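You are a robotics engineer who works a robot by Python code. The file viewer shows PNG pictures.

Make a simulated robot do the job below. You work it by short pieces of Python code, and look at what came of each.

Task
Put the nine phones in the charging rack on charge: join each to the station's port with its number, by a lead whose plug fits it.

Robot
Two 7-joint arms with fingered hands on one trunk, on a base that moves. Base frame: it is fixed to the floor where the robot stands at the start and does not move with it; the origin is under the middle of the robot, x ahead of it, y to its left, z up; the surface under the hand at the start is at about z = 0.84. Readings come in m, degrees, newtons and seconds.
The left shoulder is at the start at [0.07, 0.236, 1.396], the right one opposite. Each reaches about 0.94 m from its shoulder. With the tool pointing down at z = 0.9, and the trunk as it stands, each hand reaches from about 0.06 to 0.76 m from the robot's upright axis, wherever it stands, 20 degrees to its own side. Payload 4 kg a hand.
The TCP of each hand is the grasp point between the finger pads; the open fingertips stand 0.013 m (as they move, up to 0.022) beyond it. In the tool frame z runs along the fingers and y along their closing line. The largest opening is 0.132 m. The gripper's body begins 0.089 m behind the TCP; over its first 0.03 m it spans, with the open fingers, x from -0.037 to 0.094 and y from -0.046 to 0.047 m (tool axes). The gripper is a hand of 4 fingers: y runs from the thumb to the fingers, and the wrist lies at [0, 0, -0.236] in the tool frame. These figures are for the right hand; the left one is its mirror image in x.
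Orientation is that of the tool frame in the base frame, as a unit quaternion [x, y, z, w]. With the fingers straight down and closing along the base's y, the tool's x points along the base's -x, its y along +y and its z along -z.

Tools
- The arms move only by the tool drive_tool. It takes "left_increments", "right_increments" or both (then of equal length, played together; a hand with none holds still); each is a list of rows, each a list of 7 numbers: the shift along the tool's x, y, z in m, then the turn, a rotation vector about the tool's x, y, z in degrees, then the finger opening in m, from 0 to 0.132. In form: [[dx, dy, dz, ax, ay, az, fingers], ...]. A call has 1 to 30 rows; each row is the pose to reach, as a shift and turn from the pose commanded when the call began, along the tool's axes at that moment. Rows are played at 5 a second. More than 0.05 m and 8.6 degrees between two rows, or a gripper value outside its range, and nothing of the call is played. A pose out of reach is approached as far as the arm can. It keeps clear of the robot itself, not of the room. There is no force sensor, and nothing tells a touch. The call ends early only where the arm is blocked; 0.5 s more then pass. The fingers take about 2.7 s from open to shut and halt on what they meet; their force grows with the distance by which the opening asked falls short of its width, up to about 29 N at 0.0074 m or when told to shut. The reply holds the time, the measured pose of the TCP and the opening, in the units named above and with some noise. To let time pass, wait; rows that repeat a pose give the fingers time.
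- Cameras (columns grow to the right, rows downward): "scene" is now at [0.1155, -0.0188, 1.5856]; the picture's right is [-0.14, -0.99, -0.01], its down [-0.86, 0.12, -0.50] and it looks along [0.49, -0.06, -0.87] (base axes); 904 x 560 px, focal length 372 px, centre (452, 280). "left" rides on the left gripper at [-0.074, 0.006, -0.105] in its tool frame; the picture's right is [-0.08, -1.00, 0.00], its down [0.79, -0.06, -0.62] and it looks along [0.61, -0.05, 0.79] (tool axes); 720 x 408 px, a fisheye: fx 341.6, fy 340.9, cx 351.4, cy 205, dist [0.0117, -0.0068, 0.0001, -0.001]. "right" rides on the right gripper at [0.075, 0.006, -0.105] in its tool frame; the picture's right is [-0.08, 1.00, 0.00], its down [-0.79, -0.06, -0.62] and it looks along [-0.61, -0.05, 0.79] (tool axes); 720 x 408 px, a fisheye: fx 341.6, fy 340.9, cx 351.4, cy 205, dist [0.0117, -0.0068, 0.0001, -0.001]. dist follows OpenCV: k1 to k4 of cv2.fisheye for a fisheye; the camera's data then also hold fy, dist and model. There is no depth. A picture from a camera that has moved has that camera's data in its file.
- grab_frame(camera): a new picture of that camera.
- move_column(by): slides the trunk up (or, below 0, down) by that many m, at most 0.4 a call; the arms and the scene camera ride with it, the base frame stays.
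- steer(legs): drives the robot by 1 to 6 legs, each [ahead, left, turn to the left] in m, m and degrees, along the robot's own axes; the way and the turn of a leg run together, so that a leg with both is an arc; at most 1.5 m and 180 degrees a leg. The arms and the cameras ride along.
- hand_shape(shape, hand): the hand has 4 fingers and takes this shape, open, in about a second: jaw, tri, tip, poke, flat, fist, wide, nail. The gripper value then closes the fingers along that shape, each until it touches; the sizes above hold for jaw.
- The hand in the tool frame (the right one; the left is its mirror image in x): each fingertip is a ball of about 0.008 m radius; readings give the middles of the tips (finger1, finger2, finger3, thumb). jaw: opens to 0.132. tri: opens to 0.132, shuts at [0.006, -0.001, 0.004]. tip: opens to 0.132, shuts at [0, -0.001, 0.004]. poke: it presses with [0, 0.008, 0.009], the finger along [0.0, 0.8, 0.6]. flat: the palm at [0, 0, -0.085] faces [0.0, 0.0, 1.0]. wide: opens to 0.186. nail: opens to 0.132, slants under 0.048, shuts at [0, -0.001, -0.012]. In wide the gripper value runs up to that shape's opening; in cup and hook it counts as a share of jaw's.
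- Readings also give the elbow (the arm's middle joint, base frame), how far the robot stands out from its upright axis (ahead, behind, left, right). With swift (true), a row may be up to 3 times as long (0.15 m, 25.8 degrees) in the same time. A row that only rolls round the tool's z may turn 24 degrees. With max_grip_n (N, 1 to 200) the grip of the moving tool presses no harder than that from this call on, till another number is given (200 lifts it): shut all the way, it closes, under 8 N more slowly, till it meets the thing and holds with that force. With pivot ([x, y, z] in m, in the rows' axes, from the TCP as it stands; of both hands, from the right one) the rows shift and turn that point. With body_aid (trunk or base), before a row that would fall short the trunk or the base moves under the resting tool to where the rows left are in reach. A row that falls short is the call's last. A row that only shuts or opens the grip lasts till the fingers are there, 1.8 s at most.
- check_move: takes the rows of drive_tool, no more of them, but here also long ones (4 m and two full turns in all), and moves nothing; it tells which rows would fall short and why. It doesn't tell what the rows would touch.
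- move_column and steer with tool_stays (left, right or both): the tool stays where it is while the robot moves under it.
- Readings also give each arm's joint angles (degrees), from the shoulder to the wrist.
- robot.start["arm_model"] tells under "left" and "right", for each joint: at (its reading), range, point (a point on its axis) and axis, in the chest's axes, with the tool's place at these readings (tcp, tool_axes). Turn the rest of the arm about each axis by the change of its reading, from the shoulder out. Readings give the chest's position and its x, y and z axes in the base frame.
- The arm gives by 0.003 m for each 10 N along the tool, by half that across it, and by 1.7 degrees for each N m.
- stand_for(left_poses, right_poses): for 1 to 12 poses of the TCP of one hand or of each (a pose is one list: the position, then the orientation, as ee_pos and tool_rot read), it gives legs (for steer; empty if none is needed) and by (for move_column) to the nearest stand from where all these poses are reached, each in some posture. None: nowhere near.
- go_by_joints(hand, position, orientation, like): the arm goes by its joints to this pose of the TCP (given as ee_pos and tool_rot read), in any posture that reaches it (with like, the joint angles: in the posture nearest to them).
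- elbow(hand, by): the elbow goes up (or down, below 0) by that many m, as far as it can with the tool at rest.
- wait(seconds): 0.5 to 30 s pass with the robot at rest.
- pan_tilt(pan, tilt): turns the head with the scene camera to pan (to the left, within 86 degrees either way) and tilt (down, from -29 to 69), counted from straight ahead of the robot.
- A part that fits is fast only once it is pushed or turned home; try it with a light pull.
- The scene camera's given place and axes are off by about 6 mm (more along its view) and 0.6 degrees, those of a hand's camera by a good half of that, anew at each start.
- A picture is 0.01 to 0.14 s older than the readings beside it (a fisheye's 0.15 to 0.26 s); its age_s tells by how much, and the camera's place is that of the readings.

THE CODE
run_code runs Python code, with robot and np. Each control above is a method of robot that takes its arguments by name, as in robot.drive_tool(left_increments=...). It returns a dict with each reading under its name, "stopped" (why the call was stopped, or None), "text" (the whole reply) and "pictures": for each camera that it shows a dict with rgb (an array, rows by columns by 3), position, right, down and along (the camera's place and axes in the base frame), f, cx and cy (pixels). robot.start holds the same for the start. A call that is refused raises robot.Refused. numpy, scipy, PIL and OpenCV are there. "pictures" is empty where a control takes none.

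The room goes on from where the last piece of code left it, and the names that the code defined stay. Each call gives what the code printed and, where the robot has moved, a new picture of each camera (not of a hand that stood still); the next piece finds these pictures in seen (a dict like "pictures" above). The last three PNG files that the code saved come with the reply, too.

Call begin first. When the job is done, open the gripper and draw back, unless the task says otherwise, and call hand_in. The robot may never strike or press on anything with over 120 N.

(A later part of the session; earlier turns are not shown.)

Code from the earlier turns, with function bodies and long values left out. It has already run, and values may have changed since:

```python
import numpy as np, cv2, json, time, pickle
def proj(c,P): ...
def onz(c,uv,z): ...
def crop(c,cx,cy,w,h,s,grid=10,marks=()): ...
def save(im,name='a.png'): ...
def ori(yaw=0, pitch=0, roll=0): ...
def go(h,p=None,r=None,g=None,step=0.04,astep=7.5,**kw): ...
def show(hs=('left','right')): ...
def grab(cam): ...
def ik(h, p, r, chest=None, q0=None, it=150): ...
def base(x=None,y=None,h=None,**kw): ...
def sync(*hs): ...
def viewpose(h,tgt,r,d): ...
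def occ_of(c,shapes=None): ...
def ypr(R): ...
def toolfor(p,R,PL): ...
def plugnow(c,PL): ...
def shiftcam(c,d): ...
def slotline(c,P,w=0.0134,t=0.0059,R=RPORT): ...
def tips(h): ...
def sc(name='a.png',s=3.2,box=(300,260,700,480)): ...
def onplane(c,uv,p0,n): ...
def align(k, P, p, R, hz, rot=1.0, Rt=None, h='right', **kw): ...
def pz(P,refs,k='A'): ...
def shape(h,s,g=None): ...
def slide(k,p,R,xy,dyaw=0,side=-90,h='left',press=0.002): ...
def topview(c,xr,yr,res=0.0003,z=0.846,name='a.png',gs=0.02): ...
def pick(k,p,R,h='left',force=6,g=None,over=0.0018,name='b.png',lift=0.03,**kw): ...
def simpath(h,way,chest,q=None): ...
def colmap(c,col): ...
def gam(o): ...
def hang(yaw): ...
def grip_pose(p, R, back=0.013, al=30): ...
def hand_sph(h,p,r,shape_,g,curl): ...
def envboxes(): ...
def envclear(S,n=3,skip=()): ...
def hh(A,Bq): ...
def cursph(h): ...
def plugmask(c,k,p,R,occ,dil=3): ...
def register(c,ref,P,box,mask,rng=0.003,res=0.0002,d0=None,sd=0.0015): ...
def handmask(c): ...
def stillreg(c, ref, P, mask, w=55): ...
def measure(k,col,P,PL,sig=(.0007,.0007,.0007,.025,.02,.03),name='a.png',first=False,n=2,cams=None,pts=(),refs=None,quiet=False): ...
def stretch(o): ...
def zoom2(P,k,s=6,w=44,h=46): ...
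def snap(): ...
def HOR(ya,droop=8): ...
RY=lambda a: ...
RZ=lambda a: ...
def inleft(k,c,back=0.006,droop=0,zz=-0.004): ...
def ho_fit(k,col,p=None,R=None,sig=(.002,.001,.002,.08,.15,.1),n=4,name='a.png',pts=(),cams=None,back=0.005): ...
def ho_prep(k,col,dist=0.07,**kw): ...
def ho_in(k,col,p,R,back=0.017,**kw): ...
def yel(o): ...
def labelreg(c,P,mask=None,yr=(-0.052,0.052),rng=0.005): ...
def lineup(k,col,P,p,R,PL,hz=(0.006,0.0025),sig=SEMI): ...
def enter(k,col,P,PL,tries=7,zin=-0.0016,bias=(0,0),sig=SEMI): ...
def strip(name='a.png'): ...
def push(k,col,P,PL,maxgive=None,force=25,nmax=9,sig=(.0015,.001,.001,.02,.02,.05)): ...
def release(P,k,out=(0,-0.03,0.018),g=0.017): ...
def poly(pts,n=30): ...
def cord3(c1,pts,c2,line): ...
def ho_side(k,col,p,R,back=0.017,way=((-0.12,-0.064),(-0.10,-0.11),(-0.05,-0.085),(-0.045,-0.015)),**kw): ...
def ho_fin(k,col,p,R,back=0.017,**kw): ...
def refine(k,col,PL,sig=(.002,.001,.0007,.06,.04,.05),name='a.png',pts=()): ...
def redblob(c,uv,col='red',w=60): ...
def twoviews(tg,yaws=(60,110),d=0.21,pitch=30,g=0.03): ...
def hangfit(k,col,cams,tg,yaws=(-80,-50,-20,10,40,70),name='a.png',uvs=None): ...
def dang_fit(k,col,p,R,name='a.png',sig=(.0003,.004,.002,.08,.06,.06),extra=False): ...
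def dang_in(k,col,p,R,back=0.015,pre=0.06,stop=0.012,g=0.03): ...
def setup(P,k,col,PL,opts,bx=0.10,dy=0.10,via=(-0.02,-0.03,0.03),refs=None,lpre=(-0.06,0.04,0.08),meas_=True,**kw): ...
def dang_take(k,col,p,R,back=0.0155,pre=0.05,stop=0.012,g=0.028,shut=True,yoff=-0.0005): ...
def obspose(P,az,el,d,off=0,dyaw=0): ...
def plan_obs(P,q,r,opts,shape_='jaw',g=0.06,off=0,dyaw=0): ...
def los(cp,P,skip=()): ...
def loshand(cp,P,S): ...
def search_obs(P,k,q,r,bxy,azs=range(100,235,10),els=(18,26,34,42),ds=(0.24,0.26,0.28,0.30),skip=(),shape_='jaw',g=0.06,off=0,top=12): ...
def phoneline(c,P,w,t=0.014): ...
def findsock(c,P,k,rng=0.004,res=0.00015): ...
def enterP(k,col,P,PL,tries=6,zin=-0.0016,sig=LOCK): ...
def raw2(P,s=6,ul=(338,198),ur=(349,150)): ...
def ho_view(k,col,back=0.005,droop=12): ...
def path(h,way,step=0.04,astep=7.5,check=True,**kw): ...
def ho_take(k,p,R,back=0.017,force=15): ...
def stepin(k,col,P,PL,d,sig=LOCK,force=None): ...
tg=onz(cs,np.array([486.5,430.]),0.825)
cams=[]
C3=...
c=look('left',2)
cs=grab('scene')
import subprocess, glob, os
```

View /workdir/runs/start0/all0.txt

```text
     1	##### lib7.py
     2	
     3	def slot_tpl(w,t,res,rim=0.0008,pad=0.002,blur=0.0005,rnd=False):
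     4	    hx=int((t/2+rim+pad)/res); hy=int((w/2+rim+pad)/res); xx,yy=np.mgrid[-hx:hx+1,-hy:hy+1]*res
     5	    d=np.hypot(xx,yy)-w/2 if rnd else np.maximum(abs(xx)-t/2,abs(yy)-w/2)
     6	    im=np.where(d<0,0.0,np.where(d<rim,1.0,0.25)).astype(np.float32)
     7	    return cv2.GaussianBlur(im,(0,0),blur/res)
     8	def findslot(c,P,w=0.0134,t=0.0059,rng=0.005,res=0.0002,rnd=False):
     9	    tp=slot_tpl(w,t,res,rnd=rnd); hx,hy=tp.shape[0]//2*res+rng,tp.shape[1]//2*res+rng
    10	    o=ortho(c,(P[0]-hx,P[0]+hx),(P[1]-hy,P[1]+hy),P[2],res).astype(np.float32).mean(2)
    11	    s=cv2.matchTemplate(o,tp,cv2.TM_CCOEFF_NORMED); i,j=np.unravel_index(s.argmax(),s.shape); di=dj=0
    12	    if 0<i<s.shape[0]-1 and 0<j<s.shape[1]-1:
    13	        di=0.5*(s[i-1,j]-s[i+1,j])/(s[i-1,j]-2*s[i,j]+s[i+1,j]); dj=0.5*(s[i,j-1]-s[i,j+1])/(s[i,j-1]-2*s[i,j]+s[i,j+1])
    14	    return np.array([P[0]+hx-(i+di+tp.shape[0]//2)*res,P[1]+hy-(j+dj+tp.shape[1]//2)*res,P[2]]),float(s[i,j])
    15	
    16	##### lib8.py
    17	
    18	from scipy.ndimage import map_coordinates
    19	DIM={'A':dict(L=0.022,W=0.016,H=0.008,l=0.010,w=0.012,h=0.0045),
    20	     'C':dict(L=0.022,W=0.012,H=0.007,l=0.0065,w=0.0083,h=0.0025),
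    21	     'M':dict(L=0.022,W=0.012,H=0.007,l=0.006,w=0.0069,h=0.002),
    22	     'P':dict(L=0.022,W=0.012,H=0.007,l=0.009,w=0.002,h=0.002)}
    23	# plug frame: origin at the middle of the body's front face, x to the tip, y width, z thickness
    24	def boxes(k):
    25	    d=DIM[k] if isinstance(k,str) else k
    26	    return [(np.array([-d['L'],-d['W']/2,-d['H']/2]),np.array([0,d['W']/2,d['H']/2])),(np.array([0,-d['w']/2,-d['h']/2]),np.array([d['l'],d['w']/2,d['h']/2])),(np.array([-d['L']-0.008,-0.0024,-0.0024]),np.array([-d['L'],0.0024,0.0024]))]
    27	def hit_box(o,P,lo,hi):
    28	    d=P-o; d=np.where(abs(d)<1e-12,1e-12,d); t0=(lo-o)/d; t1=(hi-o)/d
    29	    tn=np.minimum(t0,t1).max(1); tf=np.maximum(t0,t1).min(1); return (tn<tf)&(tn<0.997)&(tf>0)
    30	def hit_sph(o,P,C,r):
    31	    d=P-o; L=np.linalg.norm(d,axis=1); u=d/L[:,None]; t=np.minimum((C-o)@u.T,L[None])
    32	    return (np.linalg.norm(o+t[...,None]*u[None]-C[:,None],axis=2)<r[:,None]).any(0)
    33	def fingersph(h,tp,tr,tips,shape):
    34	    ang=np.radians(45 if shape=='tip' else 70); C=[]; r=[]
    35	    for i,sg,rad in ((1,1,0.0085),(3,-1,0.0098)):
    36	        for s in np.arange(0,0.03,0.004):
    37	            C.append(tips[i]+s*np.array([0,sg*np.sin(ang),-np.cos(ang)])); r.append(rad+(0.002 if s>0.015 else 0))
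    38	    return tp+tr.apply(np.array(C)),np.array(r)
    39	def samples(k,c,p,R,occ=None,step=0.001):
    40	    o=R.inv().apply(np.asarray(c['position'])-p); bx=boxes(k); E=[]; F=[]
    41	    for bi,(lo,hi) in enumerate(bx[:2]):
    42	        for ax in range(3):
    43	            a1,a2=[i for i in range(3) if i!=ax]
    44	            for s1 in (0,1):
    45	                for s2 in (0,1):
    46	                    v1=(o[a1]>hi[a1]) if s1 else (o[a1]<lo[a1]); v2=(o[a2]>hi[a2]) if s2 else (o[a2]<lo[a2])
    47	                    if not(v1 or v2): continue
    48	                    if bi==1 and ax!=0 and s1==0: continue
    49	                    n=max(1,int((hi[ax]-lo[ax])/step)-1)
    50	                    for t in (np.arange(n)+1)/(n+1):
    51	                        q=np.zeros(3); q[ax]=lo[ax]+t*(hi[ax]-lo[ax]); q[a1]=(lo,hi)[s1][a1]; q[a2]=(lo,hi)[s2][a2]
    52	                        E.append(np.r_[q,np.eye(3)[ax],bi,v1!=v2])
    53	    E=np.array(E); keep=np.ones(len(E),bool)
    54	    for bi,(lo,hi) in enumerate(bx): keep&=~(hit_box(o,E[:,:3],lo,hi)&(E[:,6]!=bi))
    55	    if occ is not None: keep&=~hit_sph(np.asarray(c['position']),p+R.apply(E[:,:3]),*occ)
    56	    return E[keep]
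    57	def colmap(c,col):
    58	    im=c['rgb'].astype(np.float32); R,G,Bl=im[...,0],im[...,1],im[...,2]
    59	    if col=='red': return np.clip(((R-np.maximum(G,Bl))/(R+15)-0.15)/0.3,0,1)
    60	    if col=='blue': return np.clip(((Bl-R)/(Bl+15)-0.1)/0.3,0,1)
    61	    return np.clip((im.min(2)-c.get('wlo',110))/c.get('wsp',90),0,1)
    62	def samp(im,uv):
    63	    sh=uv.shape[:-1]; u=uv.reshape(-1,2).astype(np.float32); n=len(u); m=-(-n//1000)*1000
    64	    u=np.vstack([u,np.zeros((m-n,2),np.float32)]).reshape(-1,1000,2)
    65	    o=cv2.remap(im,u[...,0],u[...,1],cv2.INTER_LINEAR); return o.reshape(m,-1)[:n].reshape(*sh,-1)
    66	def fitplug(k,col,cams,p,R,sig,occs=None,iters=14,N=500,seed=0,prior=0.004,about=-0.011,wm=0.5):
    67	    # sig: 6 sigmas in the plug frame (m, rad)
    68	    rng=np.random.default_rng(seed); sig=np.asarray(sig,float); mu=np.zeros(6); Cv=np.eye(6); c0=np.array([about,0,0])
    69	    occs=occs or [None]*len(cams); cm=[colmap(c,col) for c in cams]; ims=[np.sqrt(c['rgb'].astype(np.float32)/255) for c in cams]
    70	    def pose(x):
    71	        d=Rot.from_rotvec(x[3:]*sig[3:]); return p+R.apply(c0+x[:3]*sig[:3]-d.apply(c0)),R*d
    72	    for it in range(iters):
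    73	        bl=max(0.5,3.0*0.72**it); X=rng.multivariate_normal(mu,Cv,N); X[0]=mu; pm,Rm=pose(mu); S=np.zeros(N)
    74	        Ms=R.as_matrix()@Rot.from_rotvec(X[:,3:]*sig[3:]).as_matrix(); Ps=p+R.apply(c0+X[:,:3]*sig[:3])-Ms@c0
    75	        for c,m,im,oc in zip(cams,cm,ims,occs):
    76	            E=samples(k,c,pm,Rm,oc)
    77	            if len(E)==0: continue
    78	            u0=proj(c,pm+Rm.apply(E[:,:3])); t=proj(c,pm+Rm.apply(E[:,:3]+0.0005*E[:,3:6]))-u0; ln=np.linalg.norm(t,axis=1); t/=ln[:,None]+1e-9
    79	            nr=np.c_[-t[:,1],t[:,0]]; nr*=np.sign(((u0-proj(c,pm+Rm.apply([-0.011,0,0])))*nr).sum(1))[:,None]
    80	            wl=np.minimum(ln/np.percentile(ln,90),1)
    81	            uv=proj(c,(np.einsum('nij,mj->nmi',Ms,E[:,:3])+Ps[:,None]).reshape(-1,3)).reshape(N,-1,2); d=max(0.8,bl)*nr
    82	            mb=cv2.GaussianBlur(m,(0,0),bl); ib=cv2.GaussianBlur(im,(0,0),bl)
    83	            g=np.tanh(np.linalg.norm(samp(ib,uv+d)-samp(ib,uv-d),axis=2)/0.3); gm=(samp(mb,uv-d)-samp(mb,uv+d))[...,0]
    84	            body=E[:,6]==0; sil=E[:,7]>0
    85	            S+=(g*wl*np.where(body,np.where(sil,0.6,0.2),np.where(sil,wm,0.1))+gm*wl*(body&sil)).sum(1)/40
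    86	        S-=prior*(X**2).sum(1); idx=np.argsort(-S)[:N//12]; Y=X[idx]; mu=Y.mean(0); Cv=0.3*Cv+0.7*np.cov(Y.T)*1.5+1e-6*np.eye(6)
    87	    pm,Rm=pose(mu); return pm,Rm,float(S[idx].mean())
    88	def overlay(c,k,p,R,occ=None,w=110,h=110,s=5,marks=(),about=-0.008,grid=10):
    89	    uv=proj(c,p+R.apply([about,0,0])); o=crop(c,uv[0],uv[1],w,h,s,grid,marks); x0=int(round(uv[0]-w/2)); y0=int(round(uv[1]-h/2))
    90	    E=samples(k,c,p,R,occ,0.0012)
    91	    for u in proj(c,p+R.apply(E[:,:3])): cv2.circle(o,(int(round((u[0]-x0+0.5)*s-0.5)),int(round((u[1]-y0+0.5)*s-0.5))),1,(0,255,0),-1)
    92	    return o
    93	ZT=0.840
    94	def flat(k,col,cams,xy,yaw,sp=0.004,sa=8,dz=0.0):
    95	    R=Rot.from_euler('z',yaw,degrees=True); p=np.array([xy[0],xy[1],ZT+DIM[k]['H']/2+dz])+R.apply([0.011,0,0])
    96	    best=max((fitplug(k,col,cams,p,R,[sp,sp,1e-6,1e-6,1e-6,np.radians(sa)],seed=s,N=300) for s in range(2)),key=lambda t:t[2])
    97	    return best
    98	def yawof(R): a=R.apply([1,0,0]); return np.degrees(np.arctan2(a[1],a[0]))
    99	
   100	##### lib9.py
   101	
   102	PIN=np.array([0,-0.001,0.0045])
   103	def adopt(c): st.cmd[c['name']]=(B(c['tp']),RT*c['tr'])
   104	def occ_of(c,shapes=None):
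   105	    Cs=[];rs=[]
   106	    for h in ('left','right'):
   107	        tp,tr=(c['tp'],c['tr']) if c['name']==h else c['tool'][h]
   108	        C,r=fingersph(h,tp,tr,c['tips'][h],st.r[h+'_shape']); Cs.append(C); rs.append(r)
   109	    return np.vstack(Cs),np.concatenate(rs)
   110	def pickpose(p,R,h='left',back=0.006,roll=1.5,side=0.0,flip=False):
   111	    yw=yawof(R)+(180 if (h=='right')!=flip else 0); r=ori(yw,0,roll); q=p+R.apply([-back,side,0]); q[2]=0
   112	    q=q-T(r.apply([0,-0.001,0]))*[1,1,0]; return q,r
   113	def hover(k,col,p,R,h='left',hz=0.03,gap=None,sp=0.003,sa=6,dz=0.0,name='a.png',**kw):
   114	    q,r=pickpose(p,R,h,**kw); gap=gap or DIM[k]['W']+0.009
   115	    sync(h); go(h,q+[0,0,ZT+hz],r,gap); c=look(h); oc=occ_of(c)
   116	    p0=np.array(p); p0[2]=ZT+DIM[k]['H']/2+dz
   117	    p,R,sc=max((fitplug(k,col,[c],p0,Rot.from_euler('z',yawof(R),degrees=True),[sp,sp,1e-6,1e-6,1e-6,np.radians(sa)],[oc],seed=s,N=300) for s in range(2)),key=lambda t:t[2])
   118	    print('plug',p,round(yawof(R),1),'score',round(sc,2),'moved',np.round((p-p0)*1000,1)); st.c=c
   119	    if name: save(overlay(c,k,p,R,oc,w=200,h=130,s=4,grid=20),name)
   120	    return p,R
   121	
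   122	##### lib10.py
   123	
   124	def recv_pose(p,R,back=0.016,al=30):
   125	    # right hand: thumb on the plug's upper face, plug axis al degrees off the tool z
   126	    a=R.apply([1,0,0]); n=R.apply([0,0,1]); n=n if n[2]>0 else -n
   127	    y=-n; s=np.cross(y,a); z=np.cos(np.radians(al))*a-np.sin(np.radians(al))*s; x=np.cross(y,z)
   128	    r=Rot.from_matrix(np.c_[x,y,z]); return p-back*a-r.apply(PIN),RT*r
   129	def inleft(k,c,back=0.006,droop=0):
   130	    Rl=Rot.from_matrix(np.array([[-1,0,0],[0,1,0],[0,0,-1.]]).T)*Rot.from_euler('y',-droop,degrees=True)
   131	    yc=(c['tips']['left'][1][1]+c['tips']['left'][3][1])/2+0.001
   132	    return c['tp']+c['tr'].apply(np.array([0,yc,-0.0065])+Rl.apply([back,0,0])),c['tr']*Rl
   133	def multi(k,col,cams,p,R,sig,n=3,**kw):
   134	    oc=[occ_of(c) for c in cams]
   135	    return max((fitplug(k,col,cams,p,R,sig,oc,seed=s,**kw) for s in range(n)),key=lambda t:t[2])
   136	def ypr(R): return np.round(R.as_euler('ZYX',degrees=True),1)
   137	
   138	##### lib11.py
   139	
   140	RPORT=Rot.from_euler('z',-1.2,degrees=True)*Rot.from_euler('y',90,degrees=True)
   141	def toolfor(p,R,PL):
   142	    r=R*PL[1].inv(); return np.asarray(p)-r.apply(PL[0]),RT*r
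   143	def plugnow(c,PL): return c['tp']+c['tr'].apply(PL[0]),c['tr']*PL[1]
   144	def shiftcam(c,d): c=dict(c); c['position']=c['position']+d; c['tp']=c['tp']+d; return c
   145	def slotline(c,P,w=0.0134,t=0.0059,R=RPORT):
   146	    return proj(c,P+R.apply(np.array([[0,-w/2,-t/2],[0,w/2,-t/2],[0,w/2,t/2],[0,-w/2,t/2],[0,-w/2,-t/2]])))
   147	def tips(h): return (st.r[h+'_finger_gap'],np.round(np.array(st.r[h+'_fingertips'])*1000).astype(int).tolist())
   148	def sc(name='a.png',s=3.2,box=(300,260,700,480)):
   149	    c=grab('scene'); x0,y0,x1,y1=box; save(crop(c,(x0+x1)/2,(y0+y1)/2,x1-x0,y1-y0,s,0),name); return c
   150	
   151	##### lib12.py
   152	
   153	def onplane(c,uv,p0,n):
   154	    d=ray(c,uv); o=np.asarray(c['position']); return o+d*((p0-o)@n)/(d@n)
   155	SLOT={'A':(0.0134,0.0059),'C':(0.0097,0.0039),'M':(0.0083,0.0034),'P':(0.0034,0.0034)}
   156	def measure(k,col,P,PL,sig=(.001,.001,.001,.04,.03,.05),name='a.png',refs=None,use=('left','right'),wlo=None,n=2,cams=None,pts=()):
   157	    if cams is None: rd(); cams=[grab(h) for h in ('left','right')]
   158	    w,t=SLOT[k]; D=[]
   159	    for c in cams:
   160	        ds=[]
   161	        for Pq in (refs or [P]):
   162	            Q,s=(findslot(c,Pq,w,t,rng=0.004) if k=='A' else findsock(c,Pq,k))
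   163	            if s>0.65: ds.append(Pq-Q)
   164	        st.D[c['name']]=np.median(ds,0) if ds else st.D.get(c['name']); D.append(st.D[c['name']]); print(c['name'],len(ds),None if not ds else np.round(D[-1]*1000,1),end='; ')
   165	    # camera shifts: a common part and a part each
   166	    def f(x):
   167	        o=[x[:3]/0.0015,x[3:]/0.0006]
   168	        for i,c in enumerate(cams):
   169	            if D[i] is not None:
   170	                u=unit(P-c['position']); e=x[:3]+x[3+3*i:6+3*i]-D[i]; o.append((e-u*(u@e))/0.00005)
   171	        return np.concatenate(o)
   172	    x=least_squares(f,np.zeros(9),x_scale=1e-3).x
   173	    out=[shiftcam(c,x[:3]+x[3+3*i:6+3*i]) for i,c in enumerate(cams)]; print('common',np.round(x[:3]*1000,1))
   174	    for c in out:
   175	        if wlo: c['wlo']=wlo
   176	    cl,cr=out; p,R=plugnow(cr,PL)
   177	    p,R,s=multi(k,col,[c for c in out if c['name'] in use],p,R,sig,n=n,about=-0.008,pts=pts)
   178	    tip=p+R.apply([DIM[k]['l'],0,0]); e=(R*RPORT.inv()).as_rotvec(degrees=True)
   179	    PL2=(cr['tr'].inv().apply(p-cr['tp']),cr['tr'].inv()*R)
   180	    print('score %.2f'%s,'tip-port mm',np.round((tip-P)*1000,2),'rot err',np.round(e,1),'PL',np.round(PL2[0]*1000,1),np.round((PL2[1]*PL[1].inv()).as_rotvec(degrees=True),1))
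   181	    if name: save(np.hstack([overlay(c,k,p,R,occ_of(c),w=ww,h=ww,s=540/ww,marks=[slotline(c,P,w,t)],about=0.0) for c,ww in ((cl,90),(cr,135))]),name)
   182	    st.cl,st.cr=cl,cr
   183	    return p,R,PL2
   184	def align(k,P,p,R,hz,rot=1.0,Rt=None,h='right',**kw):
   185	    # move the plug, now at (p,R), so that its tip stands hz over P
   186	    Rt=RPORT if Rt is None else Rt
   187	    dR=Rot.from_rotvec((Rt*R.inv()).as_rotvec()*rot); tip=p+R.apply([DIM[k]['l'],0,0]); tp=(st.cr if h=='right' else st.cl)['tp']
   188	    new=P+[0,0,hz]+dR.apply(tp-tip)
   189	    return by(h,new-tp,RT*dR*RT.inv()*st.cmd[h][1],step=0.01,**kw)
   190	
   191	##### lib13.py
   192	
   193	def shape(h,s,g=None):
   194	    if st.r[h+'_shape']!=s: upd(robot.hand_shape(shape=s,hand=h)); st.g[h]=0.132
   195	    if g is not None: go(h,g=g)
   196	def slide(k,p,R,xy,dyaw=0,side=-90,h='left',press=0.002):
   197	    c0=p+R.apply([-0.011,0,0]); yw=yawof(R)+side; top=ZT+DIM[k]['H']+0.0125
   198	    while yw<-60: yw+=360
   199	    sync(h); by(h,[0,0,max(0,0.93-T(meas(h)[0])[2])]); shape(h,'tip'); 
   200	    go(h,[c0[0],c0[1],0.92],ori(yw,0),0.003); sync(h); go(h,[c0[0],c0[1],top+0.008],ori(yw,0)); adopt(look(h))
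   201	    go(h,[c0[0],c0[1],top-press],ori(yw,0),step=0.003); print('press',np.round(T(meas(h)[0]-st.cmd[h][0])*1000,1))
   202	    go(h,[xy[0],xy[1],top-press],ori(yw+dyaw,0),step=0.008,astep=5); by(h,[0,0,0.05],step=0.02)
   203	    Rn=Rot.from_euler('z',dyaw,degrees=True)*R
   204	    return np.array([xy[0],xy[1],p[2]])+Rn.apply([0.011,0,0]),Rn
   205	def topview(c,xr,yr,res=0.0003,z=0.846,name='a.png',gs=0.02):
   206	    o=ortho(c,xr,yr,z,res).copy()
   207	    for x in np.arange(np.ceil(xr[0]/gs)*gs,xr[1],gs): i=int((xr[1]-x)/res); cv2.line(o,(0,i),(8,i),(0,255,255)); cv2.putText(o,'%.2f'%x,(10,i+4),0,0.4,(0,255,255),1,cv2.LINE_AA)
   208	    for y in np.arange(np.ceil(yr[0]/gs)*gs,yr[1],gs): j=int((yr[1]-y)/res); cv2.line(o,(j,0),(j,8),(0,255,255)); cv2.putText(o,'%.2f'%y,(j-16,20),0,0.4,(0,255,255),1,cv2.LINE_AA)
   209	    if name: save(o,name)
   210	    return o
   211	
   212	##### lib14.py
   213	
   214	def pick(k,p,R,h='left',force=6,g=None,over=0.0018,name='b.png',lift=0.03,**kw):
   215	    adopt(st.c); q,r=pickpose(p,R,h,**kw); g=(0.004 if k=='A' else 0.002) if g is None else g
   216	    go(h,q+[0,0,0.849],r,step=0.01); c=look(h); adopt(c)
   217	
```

View /workdir/runs/start0/all1.txt

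```text
     1	    go(h,q+[0,0,0.840-over],r,step=0.004); rd(); print('down',np.round(T(meas(h)[0]-st.cmd[h][0])*1000,1),T(meas(h)[0]),tips(h))
     2	    c0=grab(h)
     3	    go(h,g=g,max_grip_n=force); rd(); print('shut',tips(h)); c1=grab(h)
     4	    by(h,[0,0,lift],step=0.008); c2=look(h); print('lifted',tips(h))
     5	    if name: save(np.hstack([crop(c,352,205,130,110,3,0) for c in (c0,c1,c2)]),name)
     6	    return st.r[h+'_finger_gap']
     7	
     8	##### lib15.py
     9	
    10	_cm=colmap if 'none' not in colmap.__code__.co_consts else _cm
    11	def colmap(c,col):
    12	    return np.zeros(c['rgb'].shape[:2],np.float32) if col=='none' else _cm(c,col)
    13	def gam(o): return (np.sqrt(o/255.)*255).astype(np.uint8)
    14	def hang(yaw): return Rot.from_euler('z',yaw,degrees=True)*Rot.from_euler('y',90,degrees=True)
    15	
    16	def grip_pose(p,R,back=0.013,al=30):
    17	    # right hand: thumb on the plug's +z face
    18	    a=R.apply([1,0,0]); y=-R.apply([0,0,1]); s=np.cross(y,a); z=np.cos(np.radians(al))*a-np.sin(np.radians(al))*s; x=np.cross(y,z)
    19	    r=Rot.from_matrix(np.c_[x,y,z]); return p-back*a-r.apply(PIN),RT*r,s
    20	
    21	##### lib16.py
    22	
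    23	def hand_sph(h,p,r,shape_,g,curl):
    24	    r=RT.inv()*r; S=[]
    25	    def chain(pts,rad):
    26	        for a,b in zip(pts[:-1],pts[1:]):
    27	            for t in np.linspace(0,1,5): S.append([*(np.array(a)*(1-t)+np.array(b)*t),rad])
    28	    y=g/2+0.008; nail=shape_=='nail' and g<0.05; z=-0.012 if nail else 0.005
    29	    for x in (-0.023,0,0.023):
    30	        if x==0 or shape_=='jaw':
    31	            chain([(x,y,z),(x,y+(0.023 if nail else 0.016),-0.02 if nail else -0.014),(x,min(y+0.036,0.03+y*0.9+0.01),-0.046),(x,0.028,-0.095)],0.009)
    32	        else:
    33	            for cu in ([0,1] if curl is None else [curl]):
    34	                chain([(x,0.079,0.003),(x,0.072,-0.02),(x,0.057,-0.05),(x,0.028,-0.095)] if cu else [(x,0.102,-0.012),(x,0.066,-0.055),(x,0.028,-0.095)],0.009)
    35	    chain([(0,-y-0.002,z),(0,-y-(0.023 if nail else 0.018),-0.02 if nail else -0.015),(0,-min(y+0.039,0.062+0.2*y),-0.046),(0,-0.028,-0.095)],0.0105)
    36	    S+=[[0,0,-0.125,0.047],[0,0,-0.18,0.04],[0,0,-0.236,0.048],[0,0,-0.30,0.055],[0.082,0.006,-0.112,0.019],[0.06,0,-0.14,0.012],[-0.045,0,-0.105,0.018]]
    37	    S=np.array(S)
    38	    if h=='left': S[:,0]*=-1
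    39	    return np.asarray(p)+r.apply(S[:,:3]),S[:,3]
    40	PW={2:0.074,1:0.070,5:0.048,3:0.076,7:0.068,4:0.046,9:0.074,6:0.076,8:0.046}
    41	def envboxes():
    42	    E={'table':([0.32,-2,0.7],[0.9,1.02,ZT]),'wall':([0.885,-2,0],[1.2,2,2]),'side':([-1,1.02,0],[1,1.2,2]),'station':([0.640,-0.277,0.8],[0.712,0.056,0.888]),'rack':([0.735,-0.46,0.8],[0.80,0.245,0.905]),'poster':([0.65,-0.95,0.8],[0.88,-0.485,1.12]),'cases':([0.51,0.265,0.8],[0.80,0.44,0.875]),'dummy':([0.33,0.44,0.8],[0.76,1.0,0.865])}
    43	    for n,P in PH.items():
    44	        E['ph%d'%n]=([P[0]-0.007,P[1]-PW[n]/2,0.85],[P[0]+0.007,P[1]+PW[n]/2,P[2]])
    45	        if n in st.ph: E['plug_ph%d'%n]=(P+[-0.004,-0.006,0],P+[0.004,0.006,0.035])
    46	    for n in st.port: E['plug%d'%n]=(PORT[n]+[-0.004,-0.008,0],PORT[n]+[0.004,0.008,0.035])
    47	    return E
    48	def envclear(S,n=3,skip=()):
    49	    C,r=S; o=[]
    50	    for k,(lo,hi) in envboxes().items():
    51	        if k in skip: continue
    52	        lo=np.array(lo); hi=np.array(hi); d=np.maximum(lo-C,C-hi); o.append((round(1000*(np.linalg.norm(np.maximum(d,0),axis=1)+np.minimum(d.max(1),0)-r).min()),k))
    53	    return sorted(o)[:n]
    54	def hh(A,Bq): return round(1000*(np.linalg.norm(A[0][:,None]-Bq[0][None],axis=2)-A[1][:,None]-Bq[1][None]).min())
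    55	def cursph(h):
    56	    p,r=meas(h); return hand_sph(h,T(p),r,st.r[h+'_shape'],st.r[h+'_finger_gap'],st.r[h+'_fingertips'][0][1]<0.09)
    57	def obspose(P,az,el,d,off=0):
    58	    # left camera at azimuth az, elevation el, distance d; target off degrees below the picture's middle
    59	    r=ori(az,el+off-52); cp=np.asarray(P)+d*np.array([np.cos(np.radians(el))*np.cos(np.radians(az)),np.cos(np.radians(el))*np.sin(np.radians(az)),np.sin(np.radians(el))])
    60	    return camgo_pose('left',cp,r),r
    61	def findsock(c,P,k,rng=0.004,res=0.00015):
    62	    w,t=SLOT[k]; rnd=k=='P'
    63	    hx=int((t/2+0.0022)/res); hy=int((w/2+0.003)/res); xx,yy=np.mgrid[-hx:hx+1,-hy:hy+1]*res
    64	    d=np.hypot(xx,yy)-w/2 if rnd else np.maximum(abs(xx)-t/2,abs(yy)-w/2)
    65	    tp=cv2.GaussianBlur((d>0).astype(np.float32),(0,0),0.0005/res); ex,ey=hx*res+rng,hy*res+rng
    66	    o=ortho(c,(P[0]-ex,P[0]+ex),(P[1]-ey,P[1]+ey),P[2],res).astype(np.float32).max(2)
    67	    s=cv2.matchTemplate(o,tp,cv2.TM_CCOEFF_NORMED); i,j=np.unravel_index(s.argmax(),s.shape)
    68	    return np.array([P[0]+ex-(i+hx)*res,P[1]+ey-(j+hy)*res,P[2]]),float(s[i,j])
    69	
    70	##### lib17.py
    71	def fingersph(h,tp,tr,tips,shape):
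    72	    ang=np.radians(45 if shape=='tip' else 70); C=[]; r=[]
    73	    for i,sg,rad in ((1,1,0.0085),(3,-1,0.0098)):
    74	        for s in np.arange(0,0.03,0.004):
    75	            C.append(tips[i]+s*np.array([0,sg*np.sin(ang),-np.cos(ang)])); r.append(rad+(0.002 if s>0.015 else 0))
    76	        C.append(tips[i]+np.array([0,sg*0.0025,0.006 if shape=='tip' else 0.004])); r.append(0.0062)
    77	    return tp+tr.apply(np.array(C)),np.array(r)
    78	def samples(k,c,p,R,occ=None,step=0.001):
    79	    o=R.inv().apply(np.asarray(c['position'])-p); bx=boxes(k); E=[]; F=[]
    80	    for bi,(lo,hi) in enumerate(bx[:2]):
    81	        for ax in range(3):
    82	            a1,a2=[i for i in range(3) if i!=ax]
    83	            for s1 in (0,1):
    84	                for s2 in (0,1):
    85	                    v1=(o[a1]>hi[a1]) if s1 else (o[a1]<lo[a1]); v2=(o[a2]>hi[a2]) if s2 else (o[a2]<lo[a2])
    86	                    if not(v1 or v2): continue
    87	                    if bi==1 and ax!=0 and s1==0: continue
    88	                    n=max(1,int((hi[ax]-lo[ax])/step)-1)
    89	                    for t in (np.arange(n)+1)/(n+1):
    90	                        q=np.zeros(3); q[ax]=lo[ax]+t*(hi[ax]-lo[ax]); q[a1]=(lo,hi)[s1][a1]; q[a2]=(lo,hi)[s2][a2]
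    91	                        E.append(np.r_[q,np.eye(3)[ax],bi,v1!=v2])
    92	    L=-bx[0][0][0]; sd=unit(np.cross([1,0,0],o-[-L-0.004,0,0]))
    93	    for t in np.arange(0.001,0.008,0.001):
    94	        for sg in (-1,1): E.append(np.r_[np.array([-L-t,0,0])+sg*sd*(0.0029-0.0007*t/0.008),1,0,0,2,1])
    95	    E=np.array(E); keep=np.ones(len(E),bool)
    96	    for bi,(lo,hi) in enumerate(bx): keep&=~(hit_box(o,E[:,:3],lo,hi)&(E[:,6]!=bi))
    97	    if occ is not None: keep&=~hit_sph(np.asarray(c['position']),p+R.apply(E[:,:3]),*occ)
    98	    return E[keep]
    99	def fitplug(k,col,cams,p,R,sig,occs=None,iters=14,N=500,seed=0,prior=0.004,about=-0.011,wm=0.7,pts=()):
   100	    # sig: 6 sigmas in the plug frame (m, rad)
   101	    rng=np.random.default_rng(seed); sig=np.asarray(sig,float); mu=np.zeros(6); Cv=np.eye(6); c0=np.array([about,0,0])
   102	    occs=occs or [None]*len(cams); cm=[colmap(c,col) for c in cams]; ims=[np.sqrt(c['rgb'].astype(np.float32)/255) for c in cams]
   103	    def pose(x):
   104	        d=Rot.from_rotvec(x[3:]*sig[3:]); return p+R.apply(c0+x[:3]*sig[:3]-d.apply(c0)),R*d
   105	    for it in range(iters):
   106	        bl=max(0.5,3.0*0.72**it); X=rng.multivariate_normal(mu,Cv,N); X[0]=mu; pm,Rm=pose(mu); S=np.zeros(N)
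   107	        Ms=R.as_matrix()@Rot.from_rotvec(X[:,3:]*sig[3:]).as_matrix(); Ps=p+R.apply(c0+X[:,:3]*sig[:3])-Ms@c0
   108	        for c,m,im,oc in zip(cams,cm,ims,occs):
   109	            E=samples(k,c,pm,Rm,oc)
   110	            if len(E)==0: continue
   111	            u0=proj(c,pm+Rm.apply(E[:,:3])); t=proj(c,pm+Rm.apply(E[:,:3]+0.0005*E[:,3:6]))-u0; ln=np.linalg.norm(t,axis=1); t/=ln[:,None]+1e-9
   112	            nr=np.c_[-t[:,1],t[:,0]]; nr*=np.sign(((u0-proj(c,pm+Rm.apply([-0.011,0,0])))*nr).sum(1))[:,None]
   113	            wl=np.minimum(ln/np.percentile(ln,90),1)
   114	            uv=proj(c,(np.einsum('nij,mj->nmi',Ms,E[:,:3])+Ps[:,None]).reshape(-1,3)).reshape(N,-1,2); d=max(0.8,bl)*nr
   115	            mb=cv2.GaussianBlur(m,(0,0),bl); ib=cv2.GaussianBlur(im,(0,0),bl)
   116	            g=np.tanh(np.linalg.norm(samp(ib,uv+d)-samp(ib,uv-d),axis=2)/(0.15 if col=='none' else 0.25)); gm=(samp(mb,uv-d)-samp(mb,uv+d))[...,0]
   117	            body=E[:,6]==0; sil=E[:,7]>0
   118	            S+=(g*wl*np.where(body,np.where(sil,0.6,0.2),np.where(sil,wm,0.8*wm))+gm*wl*(body&sil)).sum(1)/40
   119	        for ci,mp,uvp in pts:
   120	            S-=0.25*((proj(cams[ci],Ms@np.asarray(mp,float)+Ps)-np.asarray(uvp))**2).sum(1)
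   121	        S-=prior*(X**2).sum(1); idx=np.argsort(-S)[:N//12]; Y=X[idx]; mu=Y.mean(0); Cv=0.3*Cv+0.7*np.cov(Y.T)*1.5+1e-6*np.eye(6)
   122	    pm,Rm=pose(mu); return pm,Rm,float(S[idx].mean())
   123	
   124	##### lib18.py
   125	
   126	def plugmask(c,k,p,R,occ,dil=3):
   127	    m=np.zeros(c['rgb'].shape[:2],np.uint8)
   128	    for lo,hi in boxes(k):
   129	        C=np.array([[x,y,z] for x in (lo[0],hi[0]) for y in (lo[1],hi[1]) for z in (lo[2],hi[2])])
   130	        cv2.fillConvexPoly(m,cv2.convexHull(np.round(proj(c,p+R.apply(C))).astype(np.int32)),255)
   131	    for C,r in zip(*occ):
   132	        u=proj(c,C); cv2.circle(m,(int(u[0]),int(u[1])),int(r/np.linalg.norm(C-c['position'])*341),255,-1)
   133	    return cv2.dilate(m,np.ones((2*dil+1,2*dil+1),np.uint8))
   134	def register(c,ref,P,box,mask,rng=0.003,res=0.0002):
   135	    x0,x1,y0,y1=box; xr=(P[0]+x0,P[0]+x1); yr=(P[1]+y0,P[1]+y1)
   136	    t=ortho(c,xr,yr,P[2],res).astype(np.float32); m=ortho(dict(c,rgb=mask),xr,yr,P[2],res)<100
   137	    if m.mean()<0.15: return None,0
   138	    big=ortho(ref,(xr[0]-rng,xr[1]+rng),(yr[0]-rng,yr[1]+rng),P[2],res).astype(np.float32)
   139	    hp=lambda o:np.sqrt(o+4)
   140	    s=cv2.matchTemplate(hp(big),hp(t),cv2.TM_CCOEFF_NORMED,mask=np.repeat(m[...,None],3,2).astype(np.float32)); s=np.nan_to_num(s,posinf=0,neginf=0)
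   141	    i,j=np.unravel_index(s.argmax(),s.shape); di=dj=0
   142	    if 0<i<s.shape[0]-1 and 0<j<s.shape[1]-1:
   143	        di=0.5*(s[i-1,j]-s[i+1,j])/(s[i-1,j]-2*s[i,j]+s[i+1,j]); dj=0.5*(s[i,j-1]-s[i,j+1])/(s[i,j-1]-2*s[i,j]+s[i,j+1])
   144	    return np.array([rng-(i+di)*res,rng-(j+dj)*res,0]),float(s[i,j])
   145	def measure(k,col,P,PL,sig=(.0007,.0007,.0007,.025,.02,.03),name='a.png',first=False,n=2,cams=None,pts=(),box=None,refs=None,quiet=False):
   146	    if cams is None: rd(); cams=[grab(h,2 if h=='left' else 1) for h in ('left','right')]
   147	    w,t=SLOT[k]; D=[]; info=''
   148	    if first: st.D={}; st.ref={}
   149	    for c in cams:
   150	        h=c['name']
   151	        if first:
   152	            o=[(Pq,)+(findslot(c,Pq,w,t,rng=0.005) if k=='A' else findsock(c,Pq,k,rng=0.005)) for Pq in (refs or [P])]
   153	            ds=[Pq-Q for Pq,Q,s in o if s>0.62]; s=max(x[2] for x in o); d=np.median(ds,0) if ds else np.zeros(3); st.ref[h]=shiftcam(c,d)
   154	        else:
   155	            p0,R0_=plugnow(shiftcam(cams[1],st.X['right']),PL); c0=shiftcam(c,st.D[h]); cx=shiftcam(c,st.X[h])
   156	            bx=box or ((-0.042,0.007,-0.047,0.014) if k=='A' else (-0.0052,0.0052,-0.010,0.010))
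   157	            d,s=register(c0,st.ref[h],P,bx,plugmask(cx,k,p0,R0_,occ_of(cx)))
   158	            d=st.D[h]+d if s>0.75 else st.D[h]
   159	        st.D[h]=d; D.append(d); info+='%s %.2f %s '%(h[0],s,np.round(d[:2]*1000,1))
   160	    def f(x):
   161	        o=[x[:3]/0.0015,x[3:]/0.0006]
   162	        for i,c in enumerate(cams):
   163	            u=unit(P-c['position']); e=x[:3]+x[3+3*i:6+3*i]-D[i]; o.append((e-u*(u@e))/0.00005)
   164	        return np.concatenate(o)
   165	    x=least_squares(f,np.zeros(9),x_scale=1e-3).x
   166	    st.X={c['name']:x[:3]+x[3+3*i:6+3*i] for i,c in enumerate(cams)}
   167	    out=[shiftcam(c,st.X[c['name']]) for c in cams]; cl,cr=out; p,R=plugnow(cr,PL)
   168	    p,R,s=multi(k,col,out,p,R,sig,n=n,about=-0.008,pts=pts)
   169	    tip=p+R.apply([DIM[k]['l'],0,0]); e=(R*st.Rt.inv()).as_rotvec(degrees=True)
   170	    PL2=(cr['tr'].inv().apply(p-cr['tp']),cr['tr'].inv()*R); st.tip=tip-P; st.e=e; st.sc=s
   171	    st.pin=cr['tp']+cr['tr'].apply(PIN)-P; st.dz=T(meas('right')[0]-st.cmd['right'][0])
   172	    if not quiet: print(info,'| sc %.2f'%s,'tip',np.round(st.tip*1000,1),'rot',np.round(e,1),'pinch/plug',np.round(PL2[1].inv().apply(PIN-PL2[0])*1000,1),'give',np.round(st.dz*1000,1))
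   173	    st.ov=np.hstack([overlay(c,k,p,R,occ_of(c),w=ww,h=int(ww*1.0),s=480/ww,marks=[slotline(c,P,w,t,st.Rt)],about=0.0) for c,ww in ((cl,80),(cr,120))])
   174	    if name: save(gam(st.ov),name)
   175	    st.cl,st.cr=cl,cr; st.cams=cams
   176	    return p,R,PL2
   177	
   178	def register(c,ref,P,box,mask,rng=0.003,res=0.0002,d0=None,sd=0.0015):
   179	    x0,x1,y0,y1=box; xr=(P[0]+x0-0.002,P[0]+x1+0.002); yr=(P[1]+y0-0.002,P[1]+y1+0.002); e=int(round(0.002/res))
   180	    def hp(o,m):
   181	        g=np.sqrt(o.astype(np.float32).max(2)+4); G=lambda a,s:cv2.GaussianBlur(a,(0,0),s/res)
   182	        return G(g*m,0.0002)/(G(m,0.0002)+1e-3)-G(g*m,0.0013)/(G(m,0.0013)+1e-3)
   183	    m=(ortho(dict(c,rgb=mask),xr,yr,P[2],res)<100).astype(np.float32); t=hp(ortho(c,xr,yr,P[2],res),m)[e:-e,e:-e]; m=m[e:-e,e:-e]
   184	    if m.mean()<0.15: return None,0
   185	    b=ortho(ref,(xr[0]-rng,xr[1]+rng),(yr[0]-rng,yr[1]+rng),P[2],res); big=hp(b,np.ones(b.shape[:2],np.float32))[e:-e,e:-e]
   186	    s=np.nan_to_num(cv2.matchTemplate(big,t,cv2.TM_CCOEFF_NORMED,mask=m),posinf=0,neginf=0)
   187	    I,J=np.mgrid[:s.shape[0],:s.shape[1]]; s2=s-0.03*((rng-I*res)**2+(rng-J*res)**2)/sd**2
   188	    i,j=np.unravel_index(s2.argmax(),s.shape); di=dj=0
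   189	    if 0<i<s.shape[0]-1 and 0<j<s.shape[1]-1:
   190	        di=0.5*(s2[i-1,j]-s2[i+1,j])/(s2[i-1,j]-2*s2[i,j]+s2[i+1,j]); dj=0.5*(s2[i,j-1]-s2[i,j+1])/(s2[i,j-1]-2*s2[i,j]+s2[i,j+1])
   191	    return np.array([rng-(i+di)*res,rng-(j+dj)*res,0]),float(s[i,j])
   192	def handmask(c):
   193	    m=np.zeros(c['rgb'].shape[:2],np.uint8)
   194	    for h in ('left','right'):
   195	        C,r=cursph(h); U=proj(c,C)
   196	        for u,cc,rr in zip(U,C,r):
   197	            d=np.linalg.norm(cc-c['position'])
   198	            if d>0.04 and np.abs(u).max()<2000: cv2.circle(m,(int(u[0]),int(u[1])),int((rr+0.004)/d*341),255,-1)
   199	    return m
   200	def stillreg(c,ref,P,mask,w=55):
   201	    # the camera has stood still since ref: shift of the picture round P, in px
   202	    u=np.round(proj(ref,P)).astype(int); x0,x1,y0,y1=max(u[0]-w,5),min(u[0]+w,714),max(u[1]-w,5),min(u[1]+w//3,402)
   203	    def hp(im):
   204	        g=np.sqrt(im.astype(np.float32)+4); return cv2.GaussianBlur(g,(0,0),0.7)-cv2.GaussianBlur(g,(0,0),3)
   205	
```

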